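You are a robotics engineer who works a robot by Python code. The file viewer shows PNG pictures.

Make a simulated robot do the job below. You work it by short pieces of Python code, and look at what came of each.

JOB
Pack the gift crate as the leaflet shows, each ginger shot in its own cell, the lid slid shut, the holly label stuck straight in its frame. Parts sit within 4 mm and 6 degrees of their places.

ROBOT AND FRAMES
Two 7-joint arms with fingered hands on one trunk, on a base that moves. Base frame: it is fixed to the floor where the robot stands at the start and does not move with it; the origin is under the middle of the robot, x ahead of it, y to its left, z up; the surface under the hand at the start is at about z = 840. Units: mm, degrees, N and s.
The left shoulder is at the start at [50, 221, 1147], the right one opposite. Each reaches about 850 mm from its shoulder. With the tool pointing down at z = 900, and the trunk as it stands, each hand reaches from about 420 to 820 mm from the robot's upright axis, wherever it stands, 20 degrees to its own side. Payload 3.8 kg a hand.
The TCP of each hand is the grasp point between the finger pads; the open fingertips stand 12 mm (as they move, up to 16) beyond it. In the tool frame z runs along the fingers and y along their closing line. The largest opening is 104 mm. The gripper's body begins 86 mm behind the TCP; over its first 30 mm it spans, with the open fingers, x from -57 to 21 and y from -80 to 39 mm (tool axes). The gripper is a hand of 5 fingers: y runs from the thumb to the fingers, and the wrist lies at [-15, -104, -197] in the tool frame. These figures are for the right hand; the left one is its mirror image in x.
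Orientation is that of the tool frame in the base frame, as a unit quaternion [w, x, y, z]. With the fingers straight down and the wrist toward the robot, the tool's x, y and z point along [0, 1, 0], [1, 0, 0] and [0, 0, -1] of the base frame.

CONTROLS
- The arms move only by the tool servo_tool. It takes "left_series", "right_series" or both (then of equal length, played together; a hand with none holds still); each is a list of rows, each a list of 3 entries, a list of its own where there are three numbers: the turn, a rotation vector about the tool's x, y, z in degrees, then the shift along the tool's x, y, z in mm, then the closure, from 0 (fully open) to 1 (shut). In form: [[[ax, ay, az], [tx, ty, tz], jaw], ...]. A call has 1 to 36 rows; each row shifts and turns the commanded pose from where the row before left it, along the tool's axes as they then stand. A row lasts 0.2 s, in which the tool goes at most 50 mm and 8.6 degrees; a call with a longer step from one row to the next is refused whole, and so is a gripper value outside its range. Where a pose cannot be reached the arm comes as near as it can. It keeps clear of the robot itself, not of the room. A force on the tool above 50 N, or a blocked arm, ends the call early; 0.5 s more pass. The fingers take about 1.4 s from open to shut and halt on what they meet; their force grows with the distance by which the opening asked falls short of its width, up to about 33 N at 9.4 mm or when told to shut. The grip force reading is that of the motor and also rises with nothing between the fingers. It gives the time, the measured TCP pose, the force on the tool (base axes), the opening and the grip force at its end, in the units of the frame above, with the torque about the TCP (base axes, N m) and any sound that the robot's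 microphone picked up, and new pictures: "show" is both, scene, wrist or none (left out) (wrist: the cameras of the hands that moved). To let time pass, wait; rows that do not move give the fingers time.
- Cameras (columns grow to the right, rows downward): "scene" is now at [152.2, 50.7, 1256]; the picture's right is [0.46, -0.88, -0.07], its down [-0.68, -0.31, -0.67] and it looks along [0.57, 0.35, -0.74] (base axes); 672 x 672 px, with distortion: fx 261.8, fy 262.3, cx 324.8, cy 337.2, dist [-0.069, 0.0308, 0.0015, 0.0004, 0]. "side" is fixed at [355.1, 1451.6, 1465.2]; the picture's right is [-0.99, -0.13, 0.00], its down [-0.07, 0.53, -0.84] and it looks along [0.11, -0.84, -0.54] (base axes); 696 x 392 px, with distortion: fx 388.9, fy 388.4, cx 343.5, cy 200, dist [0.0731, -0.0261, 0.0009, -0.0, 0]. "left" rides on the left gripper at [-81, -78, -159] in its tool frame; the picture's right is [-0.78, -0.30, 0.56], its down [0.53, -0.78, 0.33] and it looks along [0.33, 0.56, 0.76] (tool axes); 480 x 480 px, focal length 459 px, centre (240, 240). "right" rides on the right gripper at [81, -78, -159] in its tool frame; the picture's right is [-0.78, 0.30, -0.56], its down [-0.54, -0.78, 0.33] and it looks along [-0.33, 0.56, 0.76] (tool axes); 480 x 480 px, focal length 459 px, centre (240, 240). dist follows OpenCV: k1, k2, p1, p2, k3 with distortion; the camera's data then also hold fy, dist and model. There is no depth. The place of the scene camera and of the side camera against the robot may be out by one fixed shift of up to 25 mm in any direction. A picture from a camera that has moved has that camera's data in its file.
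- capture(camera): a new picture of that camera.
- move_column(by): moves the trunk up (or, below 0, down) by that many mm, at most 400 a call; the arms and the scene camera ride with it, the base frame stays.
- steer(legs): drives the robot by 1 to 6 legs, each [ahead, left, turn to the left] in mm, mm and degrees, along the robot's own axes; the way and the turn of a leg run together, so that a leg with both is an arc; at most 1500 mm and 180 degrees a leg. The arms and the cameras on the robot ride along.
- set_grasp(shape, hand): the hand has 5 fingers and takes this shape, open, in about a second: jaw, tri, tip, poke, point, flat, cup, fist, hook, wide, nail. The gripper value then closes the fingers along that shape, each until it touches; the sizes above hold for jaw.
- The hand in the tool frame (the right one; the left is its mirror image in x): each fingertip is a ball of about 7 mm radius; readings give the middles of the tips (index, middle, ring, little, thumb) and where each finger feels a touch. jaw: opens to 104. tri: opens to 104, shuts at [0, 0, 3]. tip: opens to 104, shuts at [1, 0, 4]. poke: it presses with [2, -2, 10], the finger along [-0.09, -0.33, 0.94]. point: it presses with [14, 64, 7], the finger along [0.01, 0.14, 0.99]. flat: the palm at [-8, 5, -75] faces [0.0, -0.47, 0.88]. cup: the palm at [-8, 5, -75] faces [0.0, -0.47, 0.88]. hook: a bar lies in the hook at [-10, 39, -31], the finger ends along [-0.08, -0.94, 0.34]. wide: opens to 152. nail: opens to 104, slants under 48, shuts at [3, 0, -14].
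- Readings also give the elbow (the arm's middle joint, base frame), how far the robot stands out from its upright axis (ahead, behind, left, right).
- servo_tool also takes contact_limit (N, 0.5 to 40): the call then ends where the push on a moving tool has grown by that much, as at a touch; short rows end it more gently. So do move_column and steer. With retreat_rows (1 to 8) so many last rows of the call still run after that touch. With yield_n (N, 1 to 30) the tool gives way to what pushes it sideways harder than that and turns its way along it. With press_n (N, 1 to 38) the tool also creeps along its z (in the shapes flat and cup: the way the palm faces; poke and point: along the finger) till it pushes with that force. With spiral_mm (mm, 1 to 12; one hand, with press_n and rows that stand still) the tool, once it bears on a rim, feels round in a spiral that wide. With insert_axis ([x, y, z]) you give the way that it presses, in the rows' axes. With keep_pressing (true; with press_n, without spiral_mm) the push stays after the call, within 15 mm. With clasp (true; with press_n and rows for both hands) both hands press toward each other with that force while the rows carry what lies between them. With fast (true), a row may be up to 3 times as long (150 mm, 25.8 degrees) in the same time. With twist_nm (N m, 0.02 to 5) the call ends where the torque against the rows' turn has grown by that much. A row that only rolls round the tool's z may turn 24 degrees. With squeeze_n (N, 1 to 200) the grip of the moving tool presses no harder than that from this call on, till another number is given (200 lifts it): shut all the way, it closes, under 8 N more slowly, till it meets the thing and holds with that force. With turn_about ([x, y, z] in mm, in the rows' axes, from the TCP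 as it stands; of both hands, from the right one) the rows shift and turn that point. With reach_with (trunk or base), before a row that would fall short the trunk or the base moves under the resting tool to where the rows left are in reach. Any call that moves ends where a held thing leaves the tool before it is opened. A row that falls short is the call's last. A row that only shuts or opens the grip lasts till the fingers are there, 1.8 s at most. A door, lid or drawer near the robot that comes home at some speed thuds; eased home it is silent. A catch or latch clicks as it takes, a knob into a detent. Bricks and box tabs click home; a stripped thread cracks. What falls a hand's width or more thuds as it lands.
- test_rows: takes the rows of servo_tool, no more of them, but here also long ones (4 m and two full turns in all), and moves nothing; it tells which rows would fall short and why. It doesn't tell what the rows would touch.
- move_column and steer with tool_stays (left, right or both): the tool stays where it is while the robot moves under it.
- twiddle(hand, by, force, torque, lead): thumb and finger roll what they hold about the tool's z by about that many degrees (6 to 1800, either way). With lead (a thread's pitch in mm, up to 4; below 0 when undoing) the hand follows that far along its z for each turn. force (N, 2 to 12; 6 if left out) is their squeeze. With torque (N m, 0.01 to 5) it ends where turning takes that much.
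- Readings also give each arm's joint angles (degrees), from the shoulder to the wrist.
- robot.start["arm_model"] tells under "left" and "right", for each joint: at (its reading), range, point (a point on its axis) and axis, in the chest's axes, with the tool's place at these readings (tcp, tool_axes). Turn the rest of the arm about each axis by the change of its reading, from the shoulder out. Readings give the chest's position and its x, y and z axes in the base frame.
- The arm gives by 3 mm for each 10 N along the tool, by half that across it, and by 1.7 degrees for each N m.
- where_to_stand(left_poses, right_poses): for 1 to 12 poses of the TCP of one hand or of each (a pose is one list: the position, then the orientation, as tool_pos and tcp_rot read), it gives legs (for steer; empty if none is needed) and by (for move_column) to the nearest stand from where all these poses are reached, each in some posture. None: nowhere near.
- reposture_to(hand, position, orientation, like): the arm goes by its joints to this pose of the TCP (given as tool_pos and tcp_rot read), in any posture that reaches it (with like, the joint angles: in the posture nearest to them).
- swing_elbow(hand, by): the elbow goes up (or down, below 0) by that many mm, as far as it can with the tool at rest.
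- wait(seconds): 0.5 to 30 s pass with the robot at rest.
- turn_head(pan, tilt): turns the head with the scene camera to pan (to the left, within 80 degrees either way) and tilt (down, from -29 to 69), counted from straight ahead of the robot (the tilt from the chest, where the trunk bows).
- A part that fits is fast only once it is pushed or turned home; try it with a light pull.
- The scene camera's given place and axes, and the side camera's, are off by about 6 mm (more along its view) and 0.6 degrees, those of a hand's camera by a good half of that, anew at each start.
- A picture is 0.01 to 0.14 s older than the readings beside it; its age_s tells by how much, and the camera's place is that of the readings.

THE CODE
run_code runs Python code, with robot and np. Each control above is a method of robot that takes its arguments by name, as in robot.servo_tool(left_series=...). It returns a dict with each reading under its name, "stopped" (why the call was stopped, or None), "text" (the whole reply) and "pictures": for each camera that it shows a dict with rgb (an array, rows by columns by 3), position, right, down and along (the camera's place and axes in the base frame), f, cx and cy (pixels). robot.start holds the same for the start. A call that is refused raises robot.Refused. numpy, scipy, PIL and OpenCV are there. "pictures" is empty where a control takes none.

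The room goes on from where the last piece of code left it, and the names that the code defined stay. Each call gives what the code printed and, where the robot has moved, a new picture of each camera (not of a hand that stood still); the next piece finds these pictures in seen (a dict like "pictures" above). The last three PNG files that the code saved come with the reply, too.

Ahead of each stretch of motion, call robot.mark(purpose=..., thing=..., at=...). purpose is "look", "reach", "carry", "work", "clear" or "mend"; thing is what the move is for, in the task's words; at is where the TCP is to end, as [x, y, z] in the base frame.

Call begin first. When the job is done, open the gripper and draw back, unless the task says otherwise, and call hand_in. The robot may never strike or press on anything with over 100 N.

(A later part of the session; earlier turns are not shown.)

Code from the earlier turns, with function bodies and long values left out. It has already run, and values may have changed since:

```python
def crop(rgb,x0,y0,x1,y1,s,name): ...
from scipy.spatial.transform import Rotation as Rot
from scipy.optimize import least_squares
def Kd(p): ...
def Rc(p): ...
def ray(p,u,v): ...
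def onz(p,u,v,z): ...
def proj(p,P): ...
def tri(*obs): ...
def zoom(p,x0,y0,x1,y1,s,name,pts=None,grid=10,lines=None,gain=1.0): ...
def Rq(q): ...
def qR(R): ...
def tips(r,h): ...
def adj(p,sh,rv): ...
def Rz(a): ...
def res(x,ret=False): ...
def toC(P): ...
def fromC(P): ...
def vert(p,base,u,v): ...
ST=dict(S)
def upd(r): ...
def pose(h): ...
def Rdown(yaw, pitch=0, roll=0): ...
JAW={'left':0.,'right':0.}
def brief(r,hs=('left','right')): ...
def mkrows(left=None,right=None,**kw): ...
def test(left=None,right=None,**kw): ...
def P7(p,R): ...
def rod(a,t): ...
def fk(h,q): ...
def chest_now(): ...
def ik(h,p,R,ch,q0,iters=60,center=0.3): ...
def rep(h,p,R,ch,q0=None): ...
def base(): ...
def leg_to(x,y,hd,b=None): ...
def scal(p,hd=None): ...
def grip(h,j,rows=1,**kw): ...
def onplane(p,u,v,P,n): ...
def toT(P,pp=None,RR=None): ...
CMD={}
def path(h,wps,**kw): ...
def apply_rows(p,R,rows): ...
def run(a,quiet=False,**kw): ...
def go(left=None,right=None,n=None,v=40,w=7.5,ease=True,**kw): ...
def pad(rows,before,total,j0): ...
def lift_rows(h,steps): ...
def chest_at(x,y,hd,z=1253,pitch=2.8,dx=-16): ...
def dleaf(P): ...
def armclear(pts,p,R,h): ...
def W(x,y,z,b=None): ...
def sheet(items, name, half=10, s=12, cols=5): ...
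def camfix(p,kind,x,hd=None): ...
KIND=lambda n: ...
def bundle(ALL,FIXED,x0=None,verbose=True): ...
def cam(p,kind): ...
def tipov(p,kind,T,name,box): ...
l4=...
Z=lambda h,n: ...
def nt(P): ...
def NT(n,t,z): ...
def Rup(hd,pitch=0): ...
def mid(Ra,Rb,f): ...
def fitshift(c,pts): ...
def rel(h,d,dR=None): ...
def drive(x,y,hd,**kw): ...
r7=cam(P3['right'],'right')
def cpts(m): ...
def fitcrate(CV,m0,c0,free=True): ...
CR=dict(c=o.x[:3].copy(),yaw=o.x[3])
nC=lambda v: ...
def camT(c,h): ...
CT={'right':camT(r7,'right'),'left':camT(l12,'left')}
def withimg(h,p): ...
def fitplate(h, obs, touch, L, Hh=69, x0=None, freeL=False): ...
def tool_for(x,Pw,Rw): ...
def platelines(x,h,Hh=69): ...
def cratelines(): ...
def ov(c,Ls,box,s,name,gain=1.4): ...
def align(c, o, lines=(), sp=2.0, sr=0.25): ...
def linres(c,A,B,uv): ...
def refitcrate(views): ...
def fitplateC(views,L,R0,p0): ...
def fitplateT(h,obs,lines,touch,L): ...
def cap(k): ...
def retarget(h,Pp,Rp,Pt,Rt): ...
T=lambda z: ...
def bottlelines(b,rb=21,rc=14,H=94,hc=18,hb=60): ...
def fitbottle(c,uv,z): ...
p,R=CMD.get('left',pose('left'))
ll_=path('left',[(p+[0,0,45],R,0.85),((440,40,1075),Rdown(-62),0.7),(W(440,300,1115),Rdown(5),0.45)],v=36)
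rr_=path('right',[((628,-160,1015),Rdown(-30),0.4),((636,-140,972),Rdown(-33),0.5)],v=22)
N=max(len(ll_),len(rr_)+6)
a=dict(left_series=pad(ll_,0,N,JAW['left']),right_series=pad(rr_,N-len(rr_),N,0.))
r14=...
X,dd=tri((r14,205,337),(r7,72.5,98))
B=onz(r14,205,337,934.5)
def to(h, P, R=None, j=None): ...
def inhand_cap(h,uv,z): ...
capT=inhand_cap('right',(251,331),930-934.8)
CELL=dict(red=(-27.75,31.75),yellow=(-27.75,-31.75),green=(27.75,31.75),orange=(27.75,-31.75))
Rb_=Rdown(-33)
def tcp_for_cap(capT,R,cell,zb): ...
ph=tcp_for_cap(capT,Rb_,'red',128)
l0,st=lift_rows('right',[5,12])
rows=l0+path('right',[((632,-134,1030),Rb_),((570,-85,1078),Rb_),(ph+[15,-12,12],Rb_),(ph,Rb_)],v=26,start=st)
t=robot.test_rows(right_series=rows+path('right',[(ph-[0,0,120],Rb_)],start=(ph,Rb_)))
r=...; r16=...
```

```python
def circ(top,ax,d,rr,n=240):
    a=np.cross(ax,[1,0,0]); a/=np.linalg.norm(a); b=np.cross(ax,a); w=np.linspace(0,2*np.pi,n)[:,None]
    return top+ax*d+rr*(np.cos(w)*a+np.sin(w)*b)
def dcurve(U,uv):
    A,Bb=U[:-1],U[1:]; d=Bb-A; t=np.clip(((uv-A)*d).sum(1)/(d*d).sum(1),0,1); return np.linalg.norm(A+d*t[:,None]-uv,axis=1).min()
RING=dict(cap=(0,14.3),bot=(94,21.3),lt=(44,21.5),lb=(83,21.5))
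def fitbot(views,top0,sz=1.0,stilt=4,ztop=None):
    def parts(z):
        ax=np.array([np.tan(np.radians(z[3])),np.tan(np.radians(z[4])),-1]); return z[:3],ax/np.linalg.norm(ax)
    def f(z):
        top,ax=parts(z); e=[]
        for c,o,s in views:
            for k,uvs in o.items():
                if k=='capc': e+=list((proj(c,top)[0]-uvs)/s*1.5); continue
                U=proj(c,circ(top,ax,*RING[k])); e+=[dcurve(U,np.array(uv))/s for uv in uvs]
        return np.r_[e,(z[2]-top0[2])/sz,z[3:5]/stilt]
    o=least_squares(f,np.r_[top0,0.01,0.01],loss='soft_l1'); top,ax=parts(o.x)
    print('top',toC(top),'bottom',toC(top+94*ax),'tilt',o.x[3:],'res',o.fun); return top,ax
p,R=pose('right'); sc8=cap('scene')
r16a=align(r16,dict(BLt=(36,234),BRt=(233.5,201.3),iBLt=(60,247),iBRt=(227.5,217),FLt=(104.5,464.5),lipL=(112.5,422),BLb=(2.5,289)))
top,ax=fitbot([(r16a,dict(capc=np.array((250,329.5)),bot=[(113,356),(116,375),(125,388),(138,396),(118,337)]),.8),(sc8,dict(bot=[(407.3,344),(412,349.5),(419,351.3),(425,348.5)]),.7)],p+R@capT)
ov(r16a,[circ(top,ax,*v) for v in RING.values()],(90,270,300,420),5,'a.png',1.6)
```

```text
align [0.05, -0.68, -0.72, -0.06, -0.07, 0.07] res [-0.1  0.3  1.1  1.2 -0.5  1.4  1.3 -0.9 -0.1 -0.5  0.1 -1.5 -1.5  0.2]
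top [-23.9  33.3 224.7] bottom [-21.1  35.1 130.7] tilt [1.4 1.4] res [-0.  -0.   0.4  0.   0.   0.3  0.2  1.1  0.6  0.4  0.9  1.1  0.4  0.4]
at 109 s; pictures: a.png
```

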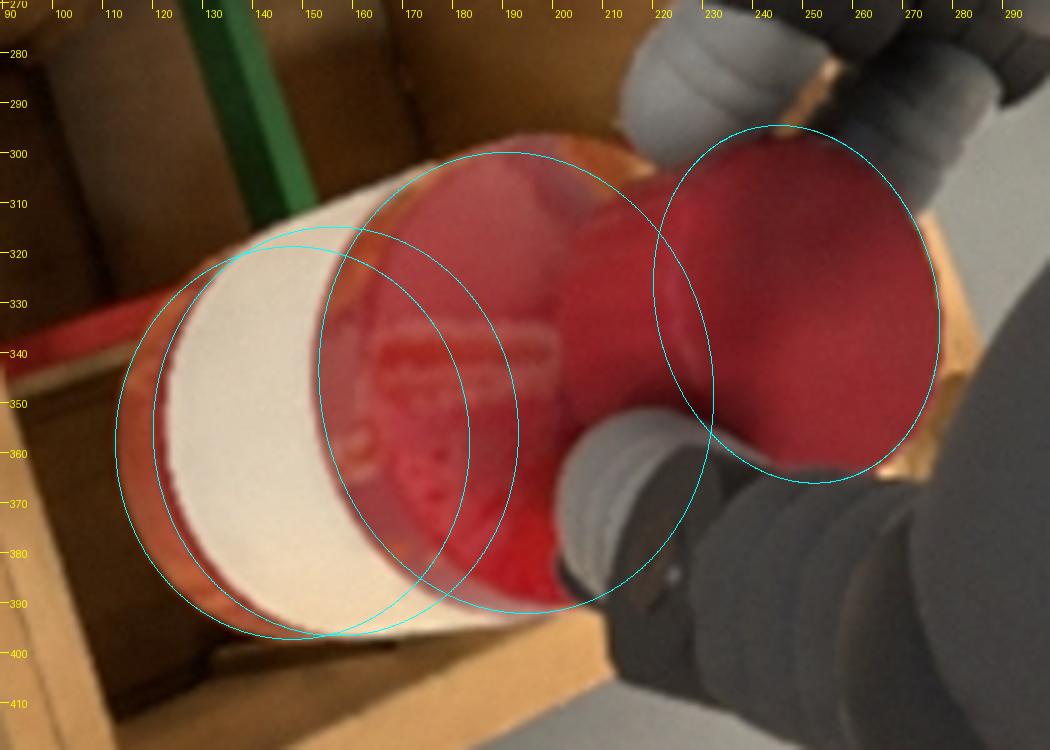

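```python
def rot_to(a,b):
    v=np.cross(a,b); s=np.linalg.norm(v); return Rot.from_rotvec(v/s*np.arctan2(s,a@b)).as_matrix() if s>1e-9 else np.eye(3)
def bot_target(h,top,ax,xy,zb,useoff=True):
    p0,R0=pose(h); pc=CMD.get(h,(p0,R0))[0]; dR=rot_to(ax,np.array([0,0,-1.]))
    return fromC([*xy,zb+94])+dR@(p0-top)+(pc-p0)*useoff,dR@R0
xy=(-27.2,31.2)
r=go(right=[bot_target('right',top,ax,xy,122),bot_target('right',top,ax,xy,95),bot_target('right',top,ax,xy,6.5)],v=6,ease=False,contact_limit=3,show='both')
print(toC(pose('right')[0]), 'planned',toC(pose('right')[0]+pose('right')[1]@capT))
r17=cap('right'); zoom(r17,40,100,380,480,3,'a.png',gain=1.8,grid=20); zoom(cap('scene'),370,290,490,415,8,'c.png',gain=1.4)
```

```text
t 114.7 stopped stopped in row 21 (right hand): the force on the tool changed by as much as was asked; the commanded pose now lies on the row's line, as far along as the tool got base [-60.5, -132.0, 8.9] chest [-75.0, -136.1, 1254.8]
right [449.5, 9.5, 938.8] yaw -32.9 z [-0.024, -0.018, -1.0] F [-0.4, -1.1, 0.6] w 20.5 g 9.9 q [81.6, -3.9, -96.4, 65.3, -130.7, 96.3, -67.0] el [269.1, -253.7, 1195.9]
   right_touch [[5.1, 9.3, 3.7], [-8.0, 12.5, 3.8], None, None, [-1.3, -15.0, 2.6]]
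   right joints allow a turn about the tool's z of [30.0, -90.0]
   stopped in row 21 (right hand) the force on the tool changed by as much as was asked; the commanded pose now lies on the row's line, as far along as the tool got
[-26.1  31.1  97.7] planned [-29.7  30.2 102.6]
at 115 s; pictures: scene, right, side, a.png, c.png
```

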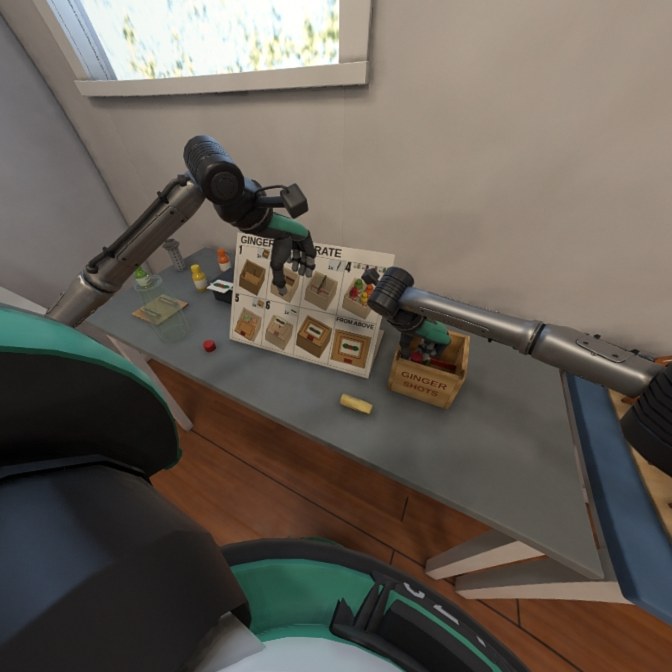

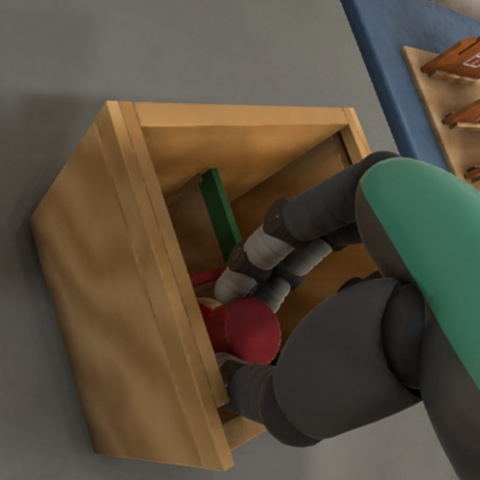

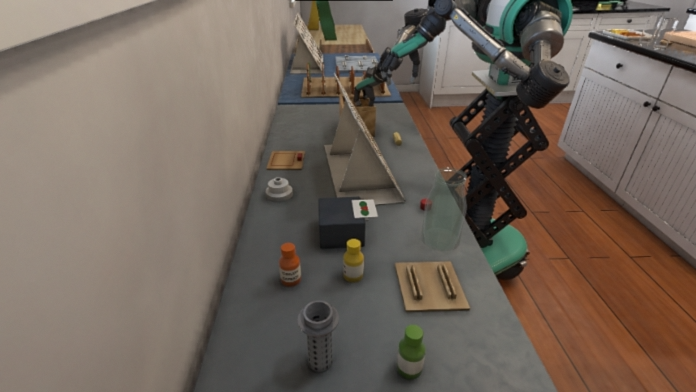

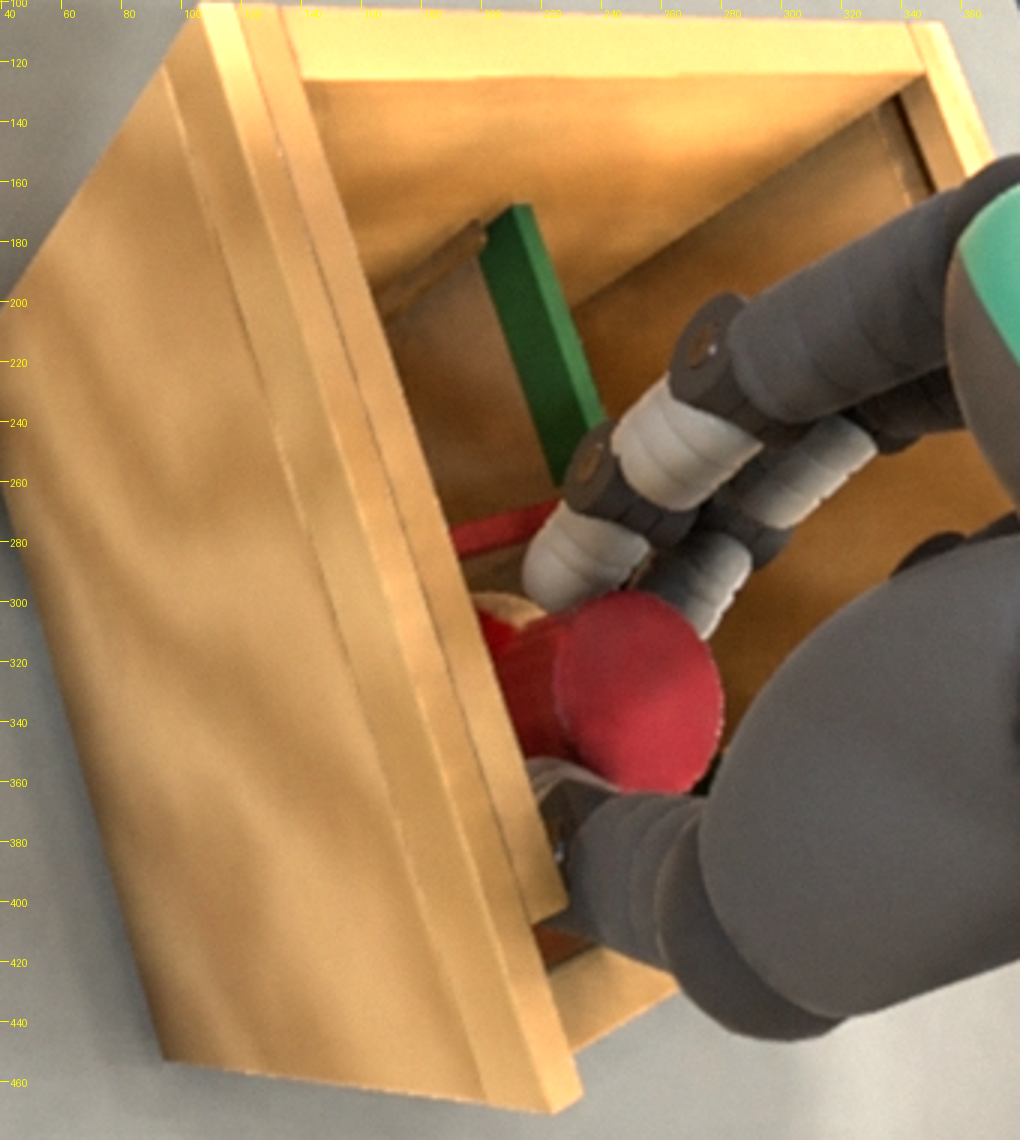

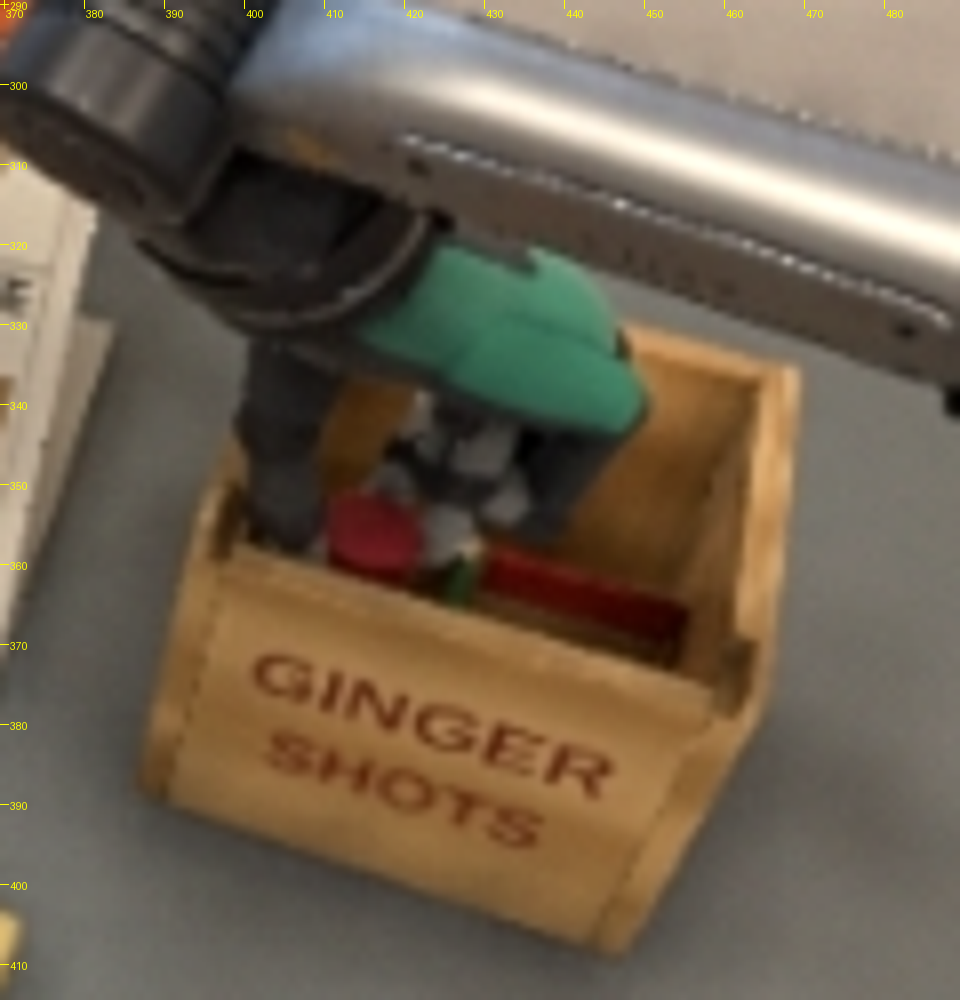

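```python
r17a=align(r17,dict(BLt=(107,100),BRt=(353,107),iBLt=(140,125.5),iBRt=(348,123.5),FLt=(224,470.5),FLti=(233.5,464),lipL=(229,401),FLb=(94,452.5)))
print('cap',toC(onz(r17a,251.7,331.3,CR['c'][2]+103.5)))
```

```text
align [0.33, -0.68, -0.25, -0.15, -0.05, -0.25] res [-2.7 -0.   0.7 -0.3  0.9  1.7  1.2  0.8 -2.5  0.7  3.3 -2.   0.7 -0.7 -1.6  0.3]
cap [-28.9  30.6 103.5]
at 115 s; pictures: none, as the robot has not moved
```

```python
robot.mark(purpose='clear',thing='red ginger shot',at=list(map(float,W(480,-200,1115))))
p,R=pose('right')
rows=[[[0,0,0],[0,0,0],0.66]]*2; JAW['right']=0.66
l0,st=lift_rows('right',[5,9,14])
rows+=l0+path('right',[(p+[0,-3,75],R,0.6),((450,-110,1085),Rdown(-22),0.55),(W(480,-190,1115),Rdown(-12),0.5)],v=34,start=st)
t=robot.test_rows(right_series=rows); print(t['text'])
if t['text'].startswith('every row'):
    r=run(dict(right_series=rows),show='both')
    sc9=cap('scene'); b=fromC([*CELL['red'],9.5]); ov(sc9,cratelines()[:3]+[circ(b+[0,0,94],np.array([0,0,-1.]),0,14.3,25)],(370,300,490,415),8,'c.png')
```

```text
every row is in reach
right fingertips at the last pose, as now bent (base frame): [[456.0, -239.0, 1112.0], [457.0, -256.0, 1113.0], [433.0, -268.0, 1182.0], [428.0, -278.0, 1187.0], [422.0, -240.0, 1113.0]]
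t 119.1 stopped None base [-60.5, -132.0, 8.9] chest [-75.8, -135.7, 1256.3]
right [442.4, -244.4, 1117.7] yaw -12.2 z [0.005, -0.006, -1.0] F [0.1, 0.0, 0.1] w 50.5 g 0.1 q [99.8, 56.2, -87.4, 120.6, -119.3, 92.2, -96.4] el [218.1, -544.0, 1282.4]
   right joints allow a turn about the tool's z of [290.0, -60.0]
at 119 s; pictures: scene, right, side, c.png
```

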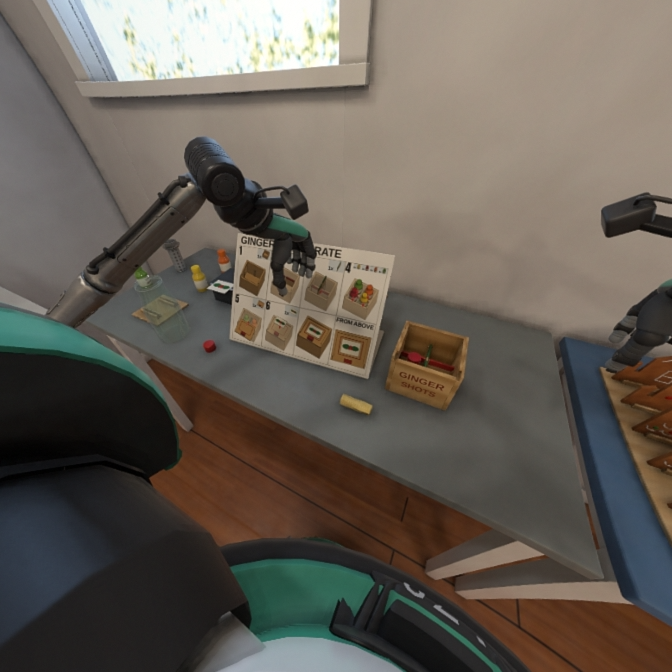

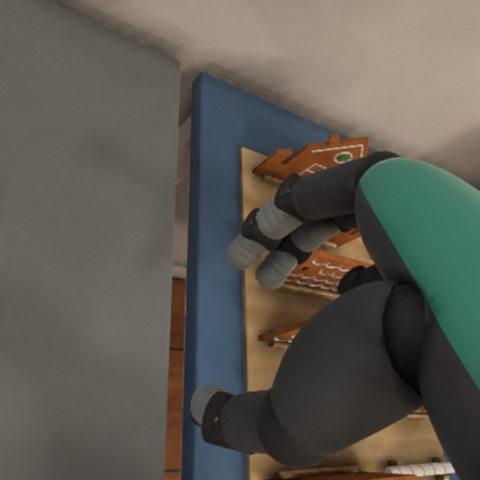

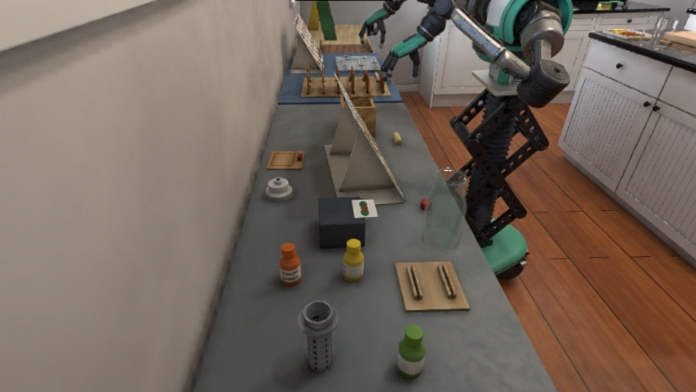

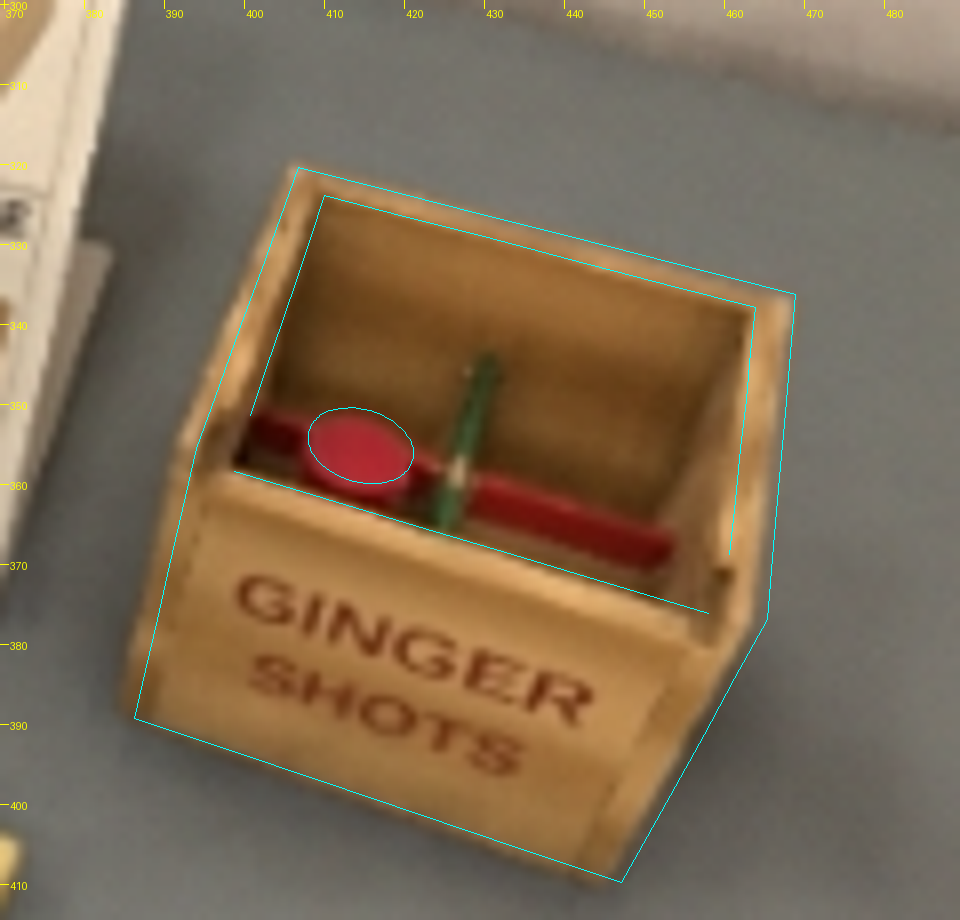

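```python
c=CT['right']
for n,uv,x in [('index tip',(230,288),7.5),('DIP cap',(238,256),15.5),('PIP cap',(277,216),16),('thumb tip',(219,371),0),('thumb IP cap',(222,388),9.5)]:
    print(n,onplane(c,*uv,[x,0,0],[1,0,0]))
# outlines (silhouette, plane through the finger's middle)
for n,uv,x in [('DIP out',(243,239),7.5),('mid out',(255,233),7.5),('PIP out',(282,197),7.5),('thumb IP out',(215,410),0),('th prox',(240,417),0),('th prox2',(260,427),0),('th MCP',(295,446),0)]:
    print(n,onplane(c,*uv,[x,0,0],[1,0,0]))
sc9a,=refitcrate([(align(cap('scene'),{},[]) if False else sc9,dict(BLt=(406,319.8),BRt=(468.3,336.5),FRt=(463.3,378),FLb=(384.3,388.5),FRb=(445,410.5)),[],.8,.1)])
print('cap',toC(onz(sc9a,414.5,355.8,CR['c'][2]+103.5)))
qL1=np.array(ST['left_joint angles']); qR1=np.array(ST['right_joint angles'])
for b in [(-200,700,9),(-170,660,9),(-150,640,12),(-200,700,0)]:
    ch=chest_at(*b); print('base',b)
    for z in (931,1130):
        rep('left',(285,1024,z),Rdown(20,10),ch,qL1); rep('right',(540,843,z),Rdown(10,10),ch,qR1); rep('right',(405,814,z),Rdown(30,-8),ch,qR1)
ch=chest_at(-60,-130,9)
for z in (940,1065):
    rep('left',fromC([*CELL['green'],z-841]),Rdown(60,10),ch,qL1); rep('right',fromC([*CELL['orange'],z-841]),Rdown(-38,10),ch,qR1); rep('right',fromC([*CELL['yellow'],z-841]),Rdown(56,-8),ch,qR1); rep('left',fromC([*CELL['yellow'],z-841]),Rdown(56,-8),ch,qL1)
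```

```text
index tip [ 7.5 15.7  5.5]
DIP cap [15.5 22.7 -8.3]
PIP cap [ 16.   33.4 -30.9]
thumb tip [  0.  -19.8   4.2]
thumb IP cap [  9.5 -33.4 -20.7]
DIP out [ 7.5 45.8 11.2]
mid out [ 7.5 44.9  0.7]
PIP out [  7.5  60.2 -13.4]
thumb IP out [  0.  -36.   -3.1]
th prox [  0.  -39.3 -21.3]
th prox2 [  0.  -42.9 -34.3]
th MCP [  0.  -48.4 -52.9]
crate [478.9 -12.9  11. ] cams [[-0.0, 0.0, -0.18, -0.03, -0.0, 0.01]] res [ 0.2  0.6 -0.2  0.8 -0.4 -0.8  0.3  0.3  0.1 -0.2 -0.   0.  -0.2 -0.3 -0.   0.1]
cap [-28.9  27.9 103.5]
base (-200, 700, 9)
left [ 285 1024  931] err 0.0 margin 32 [ 25.9  47.7 -34.9 112.2  15.3 -70.5  54.6] elbow [-140.1 1140.2 1068.5] wrist [ 151.   991.2 1107.1]
right [540 843 931] err 55.6 margin 0 [  77.   -18.4 -111.6    2.  -101.7   34.3 -141.1] elbow [  91.7  642.  1168. ] wrist [ 381.4  777.  1088.2]
right [405 814 931] err 0.0 margin 26 [  86.9    9.6 -101.2   57.3 -104.7   51.6 -145.6] elbow [ 148.3  511.  1215.7] wrist [ 346.6  763.1 1140.9]
left [ 285 1024 1130] err 0.0 margin 26 [ 76.6  62.6 -62.3 117.6  48.  -82.5  61.2] elbow [ -96.8 1190.5 1220.7] wrist [ 151.   991.2 1306.1]
right [ 540  843 1130] err 23.2 margin 0 [  97.2  -19.9  -96.3    2.  -101.7   51.1 -152.4] elbow [  99.   651.8 1268.6] wrist [ 394.6  794.8 1294.9]
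right [ 405  814 1130] err 0.0 margin 21 [ 104.    10.9  -93.    59.   -93.9   69.3 -150.8] elbow [ 145.7  504.3 1306.6] wrist [ 346.6  763.1 1339.9]
base (-170, 660, 9)
left [ 285 1024  931] err 0.0 margin 28 [ 15.9  54.4 -25.5 116.4  19.  -66.2  52.7] elbow [-151.2 1119.5 1081.6] wrist [ 151.   991.2 1107.1]
right [540 843 931] err 41.5 margin 1 [  77.8  -21.9 -112.8    4.5 -107.1   36.8 -132.8] elbow [ 113.   616.6 1172.8] wrist [ 387.7  780.9 1095. ]
right [405 814 931] err 0.0 margin 28 [  87.4    5.4 -102.2   59.1 -107.5   53.  -138.4] elbow [ 175.8  492.1 1217.4] wrist [ 346.6  763.1 1140.9]
left [ 285 1024 1130] err 0.0 margin 22 [ 65.2  71.1 -49.9 121.9  50.5 -80.   56.4] elbow [-113.2 1165.1 1214.5] wrist [ 151.   991.2 1306.1]
right [ 540  843 1130] err 23.0 margin 0 [  97.9  -23.   -97.4    3.1 -104.1   53.  -146.6] elbow [ 119.5  624.7 1270.3] wrist [ 403.5  789.  1299. ]
right [ 405  814 1130] err 0.0 margin 27 [ 105.1    6.8  -93.9   60.8  -94.6   69.7 -144.6] elbow [ 172.5  484.9 1311.7] wrist [ 346.6  763.1 1339.9]
base (-150, 640, 12)
left [ 285 1024  931] err 0.0 margin 27 [ 15.   54.9 -24.6 116.5  20.9 -64.   49.8] elbow [-158.5 1101.  1083. ] wrist [ 151.   991.2 1107.1]
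right [540 843 931] err 15.9 margin 1 [  78.5  -22.2 -110.5    4.7 -111.7   38.6 -129.2] elbow [ 134.8  613.5 1177.3] wrist [ 399.5  794.8 1103. ]
right [405 814 931] err 0.0 margin 31 [  88.3    8.3 -103.2   65.5 -110.5   54.5 -130.9] elbow [ 207.4  475.8 1221.8] wrist [ 346.6  763.1 1140.9]
left [ 285 1024 1130] err 0.0 margin 22 [ 62.7  71.4 -47.1 122.1  51.8 -78.2  53.3] elbow [-123.  1147.6 1211.8] wrist [ 151.   991.2 1306.1]
right [ 540  843 1130] err 0.0 margin 10 [ 100.7  -12.9  -99.3   24.2 -109.7   57.3 -132.1] elbow [ 169.9  577.4 1284.9] wrist [ 407.5  804.5 1306.1]
right [ 405  814 1130] err 0.0 margin 33 [ 106.3    9.8  -94.9   67.   -95.7   70.5 -138.2] elbow [ 202.6  467.8 1317. ] wrist [ 346.6  763.1 1339.9]
base (-200, 700, 0)
left [ 285 1024  931] err 0.0 margin 24 [  9.7  58.1 -20.9 119.6  16.3 -69.8  61.3] elbow [-129.4 1163.3 1092.5] wrist [ 151.   991.2 1107.1]
right [540 843 931] err 106.8 margin 0 [  76.1  -23.  -116.6    6.   -99.1   34.1 -139.4] elbow [  67.6  617.1 1164.4] wrist [ 355.8  749.6 1075.8]
right [405 814 931] err 0.0 margin 13 [  83.9   -8.   -97.7   38.2 -100.7   51.6 -158.7] elbow [ 104.8  548.4 1203.3] wrist [ 346.6  763.1 1140.9]
left [ 285 1024 1130] err 0.0 margin 19 [ 60.8  76.3 -45.6 125.2  49.3 -83.7  62.9] elbow [ -89.3 1199.7 1221.3] wrist [ 151.   991.2 1306.1]
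right [ 540  843 1130] err 91.0 margin 0 [  95.7  -23.   -96.2    4.7 -102.4   50.1 -151.1] elbow [  80.9  619.9 1261.1] wrist [ 384.6  746.4 1276.7]
right [ 405  814 1130] err 0.0 margin 11 [ 102.5   -6.6  -90.3   40.9  -91.7   68.8 -161. ] elbow [ 106.3  541.4 1299.7] wrist [ 346.6  763.1 1339.9]
left [500.  24. 940.] err 0.0 margin 9 [  51.4    1.2  -52.8   71.3  -10.1 -105.9   88.4] elbow [ 159.9  111.1 1071.3] wrist [ 418.5  -87.7 1116.2]
right [512. -39. 940.] err 0.0 margin 18 [  91.9   -4.8 -115.1   60.8 -121.3   88.8  -60.2] elbow [ 275.1 -249.4 1234.2] wrist [ 394.9   33.9 1116.2]
right [458. -49. 940.] err 0.0 margin 9 [  89.9   26.7 -102.7   85.8  -99.9   47.8 -163.3] elbow [ 284.4 -406.1 1230.8] wrist [ 427.5 -120.7 1150. ]
left [458. -49. 940.] err 0.0 margin 19 [ 81.2  10.1 -91.8  76.9  53.4 -96.  114.7] elbow [ 208.3  158.5 1191.3] wrist [ 402.8 -104.  1150. ]
left [ 500.   24. 1065.] err 0.0 margin 12 [  99.6   11.2 -100.8   77.3   56.2 -103.   113.7] elbow [ 211.5  165.3 1280.4] wrist [ 418.5  -87.7 1241.2]
right [ 512.  -39. 1065.] err 0.0 margin 21 [ 108.2   -2.3 -113.8   67.6 -109.1   93.6  -65. ] elbow [ 271.9 -262.2 1317. ] wrist [ 394.9   33.9 1241.2]
right [ 458.  -49. 1065.] err 0.0 margin 7 [  97.1   28.8  -91.7   88.8  -93.3   62.2 -165.4] elbow [ 282.1 -416.2 1270.6] wrist [ 427.5 -120.7 1275. ]
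left [ 458.  -49. 1065.] err 0.0 margin 21 [ 106.5    9.9 -103.4   80.    79.   -94.2  115.3] elbow [ 207.7  158.5 1313.8] wrist [ 402.8 -104.  1275. ]
at 119 s; pictures: none, as the robot has not moved
```

```python
b1=np.array([-271,735.5,8.1])
def inB(P,b): return Rz(-b[2])@(np.array(P)-[b[0],b[1],0])
for uv in [(392,160),(400,130),(420,105),(385,173),(405,218),(420,225),(450,243),(479,257)]:
    print(uv,inB(onz(l4,*uv,200),b1),inB(onz(l4,*uv,100),b1))
for leg in [(87,1001,0),(-46,1095,0)]:
    print([inB(leg,b) for b in (b1,(-205,700,9),(-215,690,9),(-100,600,15),(-90,590,9))])
```

```text
(392, 160) [ 142.8 -270.2  200. ] [ 115.8 -331.5  100. ]
(400, 130) [  81.7 -300.9  200. ] [  47.3 -366.   100. ]
(420, 105) [  18.6 -301.8  200. ] [ -23.5 -366.9  100. ]
(385, 173) [ 172.3 -263.5  200. ] [ 148.9 -324.   100. ]
(405, 218) [ 226.6 -167.   200. ] [ 209.9 -215.8  100. ]
(420, 225) [ 222.8 -135.   200. ] [ 205.5 -179.9  100. ]
(450, 243) [221.5 -70.8 200. ] [ 204.1 -107.9  100. ]
(479, 257) [215.5 -18.  200. ] [197.4 -48.7 100. ]
[array([391.8, 212.4,   0. ]), array([335.5, 251.6,   0. ]), array([346.9, 259.9,   0. ]), array([284.4, 338.9,   0. ]), array([239.1, 378.3,   0. ])]
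[array([273.4, 324.2,   0. ]), array([218.8, 365.3,   0. ]), array([230.3, 373.6,   0. ]), array([180.3, 464.2,   0. ]), array([122.5, 491.9,   0. ])]
at 119 s; pictures: none, as the robot has not moved
```

```python
robot.mark(purpose='reach',thing='green and yellow ginger shots',at=[285,1024,931])
r=drive(-205,688,9)
```

```text
t 124.9 stopped None base [-211.9, 693.9, 9.8] chest [-225.6, 692.4, 1257.4]
left [171.9, 1062.3, 1114.9] yaw 5.1 z [0.001, -0.001, -1.0] F [0.6, 0.1, 0.1] w 56.0 g 0.1 q [24.6, 64.3, -2.5, 126.6, 61.4, -89.2, 30.0] el [-193.9, 1183.4, 1148.3]
right [292.0, 586.4, 1117.7] yaw -11.9 z [0.005, -0.009, -1.0] F [0.1, 0.5, -0.5] w 50.5 g 0.0 q [99.8, 56.0, -87.4, 120.6, -119.4, 92.3, -96.3] el [71.0, 286.7, 1279.8]
at 125 s; pictures: scene, right, left, side
```

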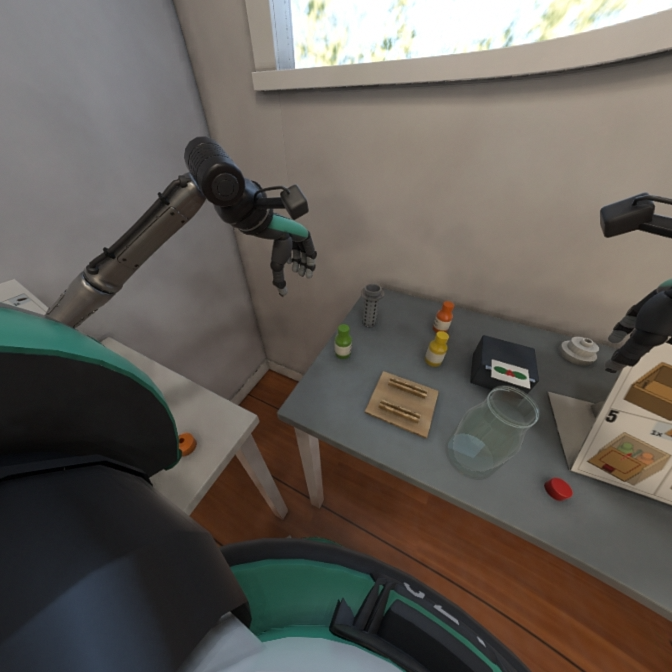

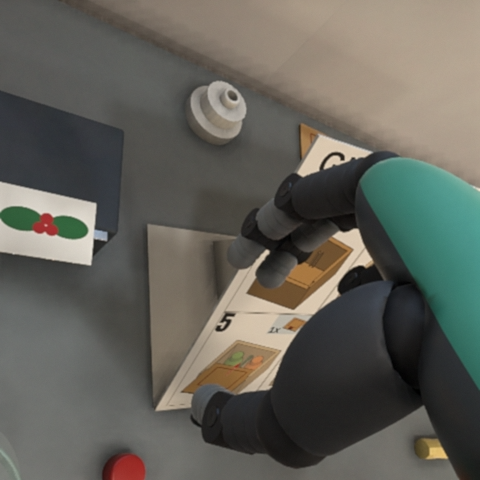

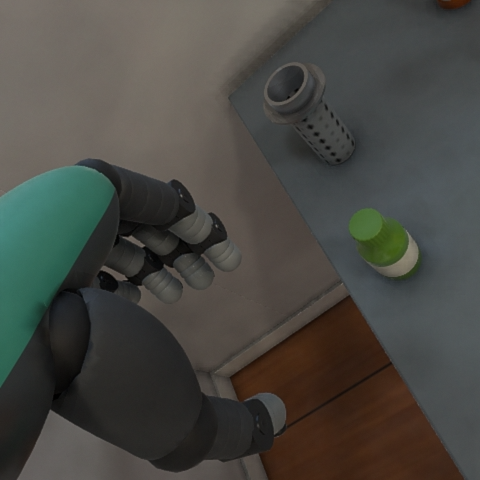

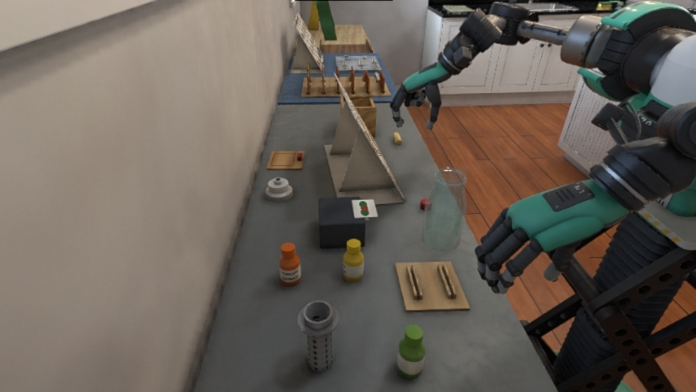

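```python
r=upd(robot.set_grasp(shape='tip',hand='left')); JAW['left']=0.; print(r['left_fingertips'])
RL=Rdown(12,10); RR=Rdown(22,-8)
gG=np.array([285,1024.5,935.5]); gY=np.array([405.6,814.2,935.5])
wl=[(gG+[-25,8,85],RL,0.4),(gG+[0,0,32],RL,0.5)]
wr=[(gY+[-30,-70,130],RR,0.5),(gY+[0,0,32],RR,0.5)]
t=test(left=wl,right=wr,v=30)
if t['text'].startswith('every row'):
    r=go(left=wl,right=wr,v=30,show='both'); print(r['left_fingertips'],r['right_fingertips'])
    l24=cap('left'); r18=cap('right')
    ov(l24,bottlelines((285,1024.5,841.5),21.5,14.3,94,17),(180,230,420,440),5,'a.png',1.8)
    ov(r18,bottlelines((405.6,814.2,841.5),21.5,14.3,94,17),(80,230,320,440),5,'b.png',1.4)
```

```text
[[0.4, 56.8, 2.8], [8.8, -3.0, -45.8], [24.6, -8.0, -50.9], [36.6, -9.2, -55.7], [0.2, -59.5, 1.0]]
every row is in reach
left fingertips at the last pose, as now bent (base frame): [[339.0, 1037.0, 975.0], [272.0, 1032.0, 1012.0], [263.0, 1047.0, 1016.0], [259.0, 1058.0, 1022.0], [229.0, 1014.0, 955.0]]
right fingertips at the last pose, as now bent (base frame): [[431.0, 833.0, 960.0], [438.0, 817.0, 960.0], [415.0, 790.0, 1024.0], [419.0, 780.0, 1031.0], [374.0, 801.0, 970.0]]
t 128.7 stopped None base [-211.9, 693.8, 9.8] chest [-226.1, 690.8, 1257.0]
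left [285.4, 1025.0, 967.4] yaw 11.7 z [0.168, 0.036, -0.985] F [-1.0, -1.1, 0.4] w 52.1 g 0.0 q [25.1, 45.5, -26.5, 111.5, 24.1, -68.7, 38.8] el [-149.1, 1128.9, 1066.5]
right [403.2, 813.3, 966.5] yaw 22.1 z [-0.126, -0.052, -0.991] F [-0.4, 0.1, 0.1] w 50.5 g 0.1 q [84.7, 8.7, -91.2, 56.3, -114.1, 60.7, -138.7] el [138.8, 510.8, 1218.5]
   left joints allow a turn about the tool's z of [200.0, -130.0]
   right joints allow a turn about the tool's z of [50.0, -20.0]
[[-0.1, 32.7, 4.6], [8.8, -4.7, -46.8], [25.0, -6.7, -54.6], [36.0, -7.8, -61.7], [-0.2, -35.2, 2.9]] [[9.2, 32.1, 3.4], [-9.8, 33.5, 4.1], [-24.2, -6.7, -55.3], [-35.9, -7.9, -62.4], [-0.1, -34.1, 3.2]]
at 129 s; pictures: scene, right, left, side, a.png, b.png
```

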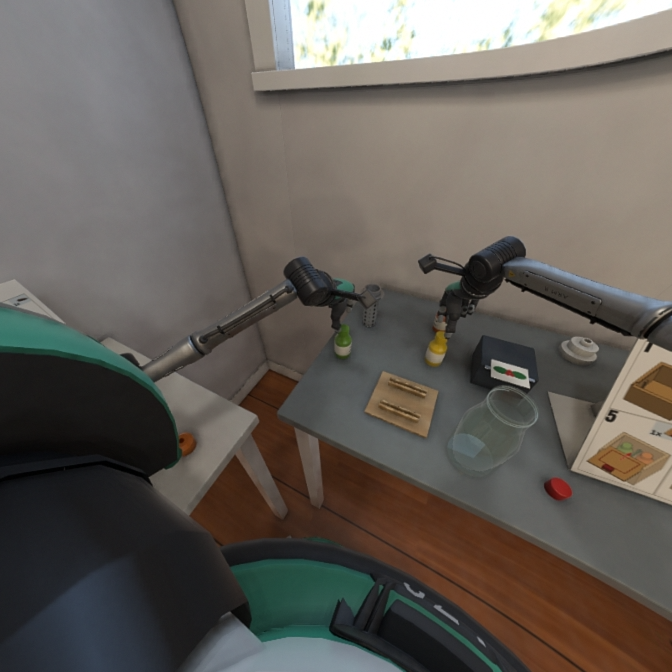

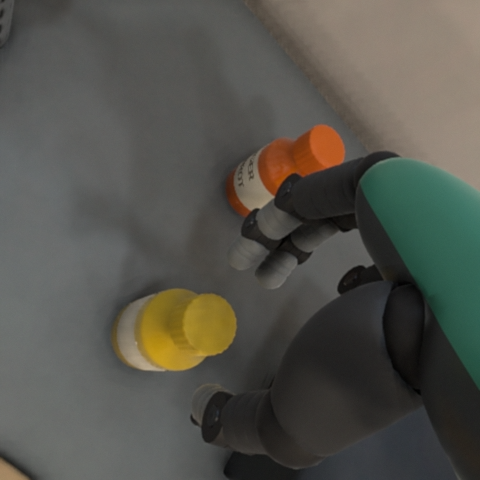

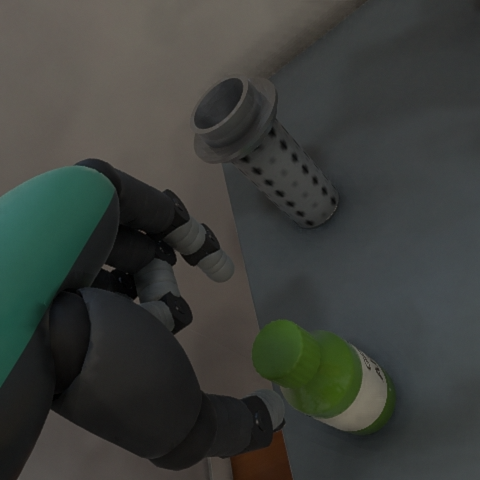

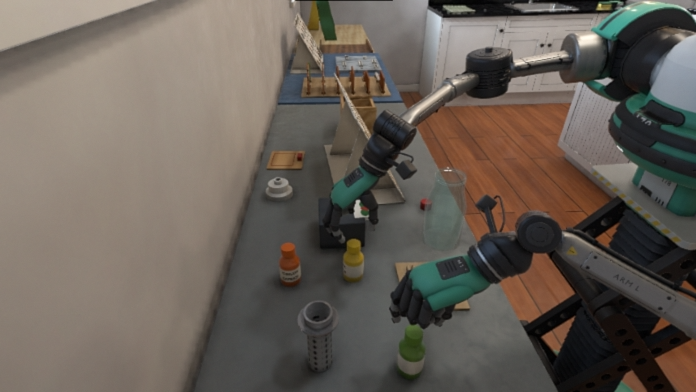

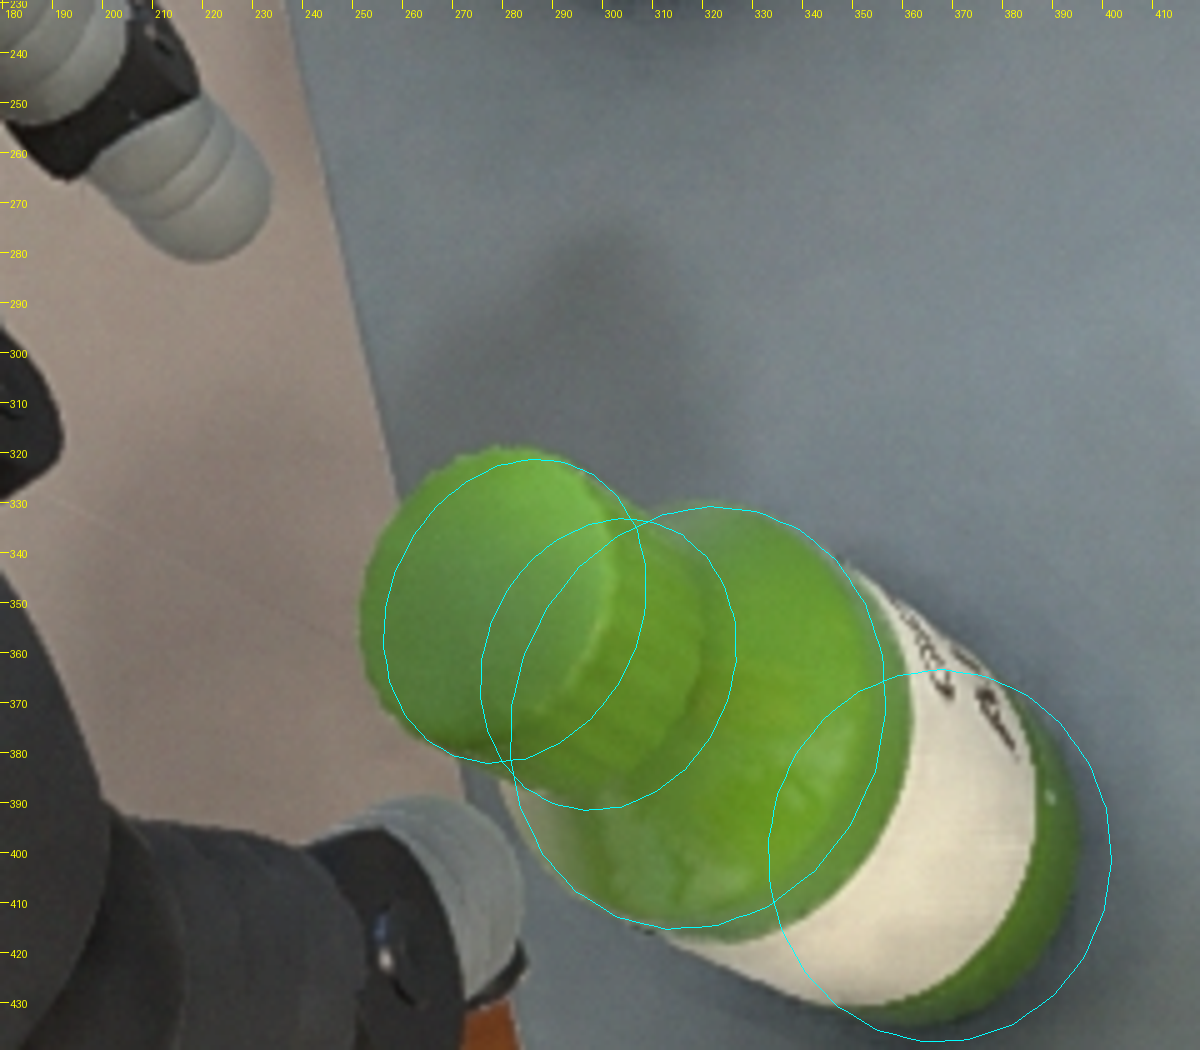

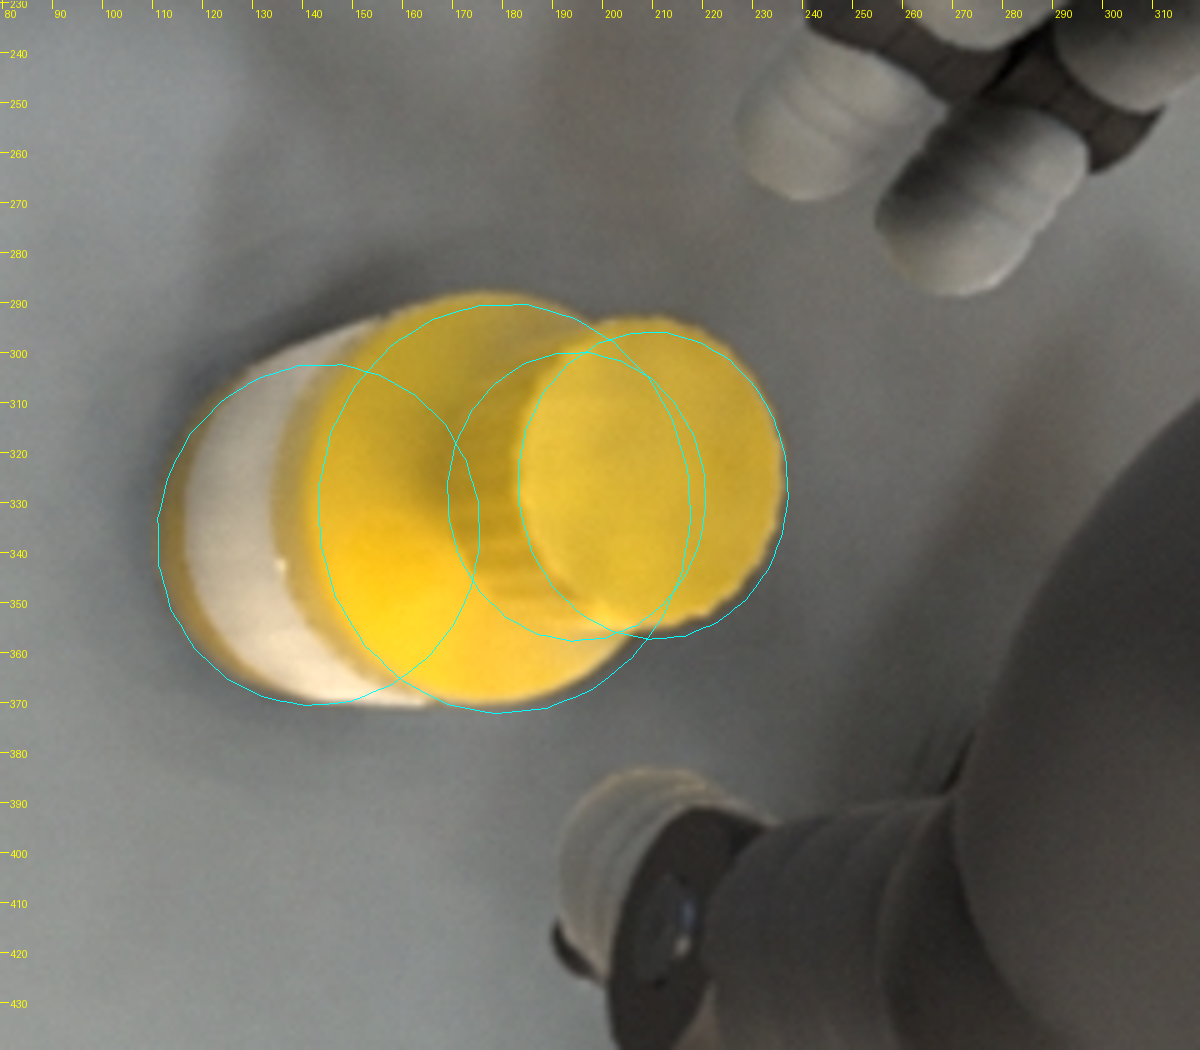

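```python
cG=onz(l24,276.7,349,935.2); cY=onz(r18,209.3,324,935.2); print(cG,cY)
def off(h): return CMD[h][0]-pose(h)[0] if h in CMD else np.zeros(3)
print(off('left'),off('right'))
tG=cG-[0,0,8.5]-RL@np.array([0,-0.8,3.8]); tY=cY-[0,0,8.5]-RR@np.array([0,-2,3.7])
r=go(left=[(tG+[0,0,16],RL,0.55),(tG,RL,0.58)],right=[(tY+[0,0,16],RR,0.55),(tY,RR,0.58)],v=9,contact_limit=5,show='wrist')
print(pose('left')[0]-tG,pose('right')[0]-tY,r['left_fingertips'])
l25=cap('left'); r19=cap('right')
ov(l25,[circ(cG,np.array([0,0,-1.]),*RING[k],25) for k in('cap','bot')],(170,230,410,440),5,'a.png',1.8)
ov(r19,[circ(cY,np.array([0,0,-1.]),*RING[k],25) for k in('cap','bot')],(90,230,330,440),5,'b.png',1.4)
```

```text
[ 286.7 1027.2  935.2] [405.7 815.5 935.2]
[-0.4 -0.5  0.1] [2.4 0.9 1. ]
t 130.8 stopped None base [-211.9, 693.8, 9.8] chest [-226.0, 691.0, 1257.0]
left [286.7, 1028.2, 931.0] yaw 11.7 z [0.168, 0.036, -0.985] F [0.3, 0.0, -0.8] w 44.2 g 0.0 q [22.5, 44.4, -27.6, 108.0, 21.2, -63.5, 39.0] el [-157.2, 1119.9, 1056.4]
right [407.3, 815.2, 930.6] yaw 22.1 z [-0.125, -0.053, -0.991] F [-0.1, -0.1, 0.1] w 43.8 g 0.1 q [81.5, 6.0, -92.4, 50.9, -114.9, 56.8, -140.0] el [136.5, 525.0, 1197.8]
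   left joints allow a turn about the tool's z of [200.0, -190.0]
   right joints allow a turn about the tool's z of [40.0, -20.0]
[-0.2  0.9  0.4] [-0.7 -1.2  0.5] [[0.3, 29.5, 4.6], [8.8, -4.7, -46.8], [25.0, -6.7, -54.6], [36.0, -7.8, -61.7], [-1.0, -30.4, 2.7]]
at 131 s; pictures: scene, right, left, side, a.png, b.png
```

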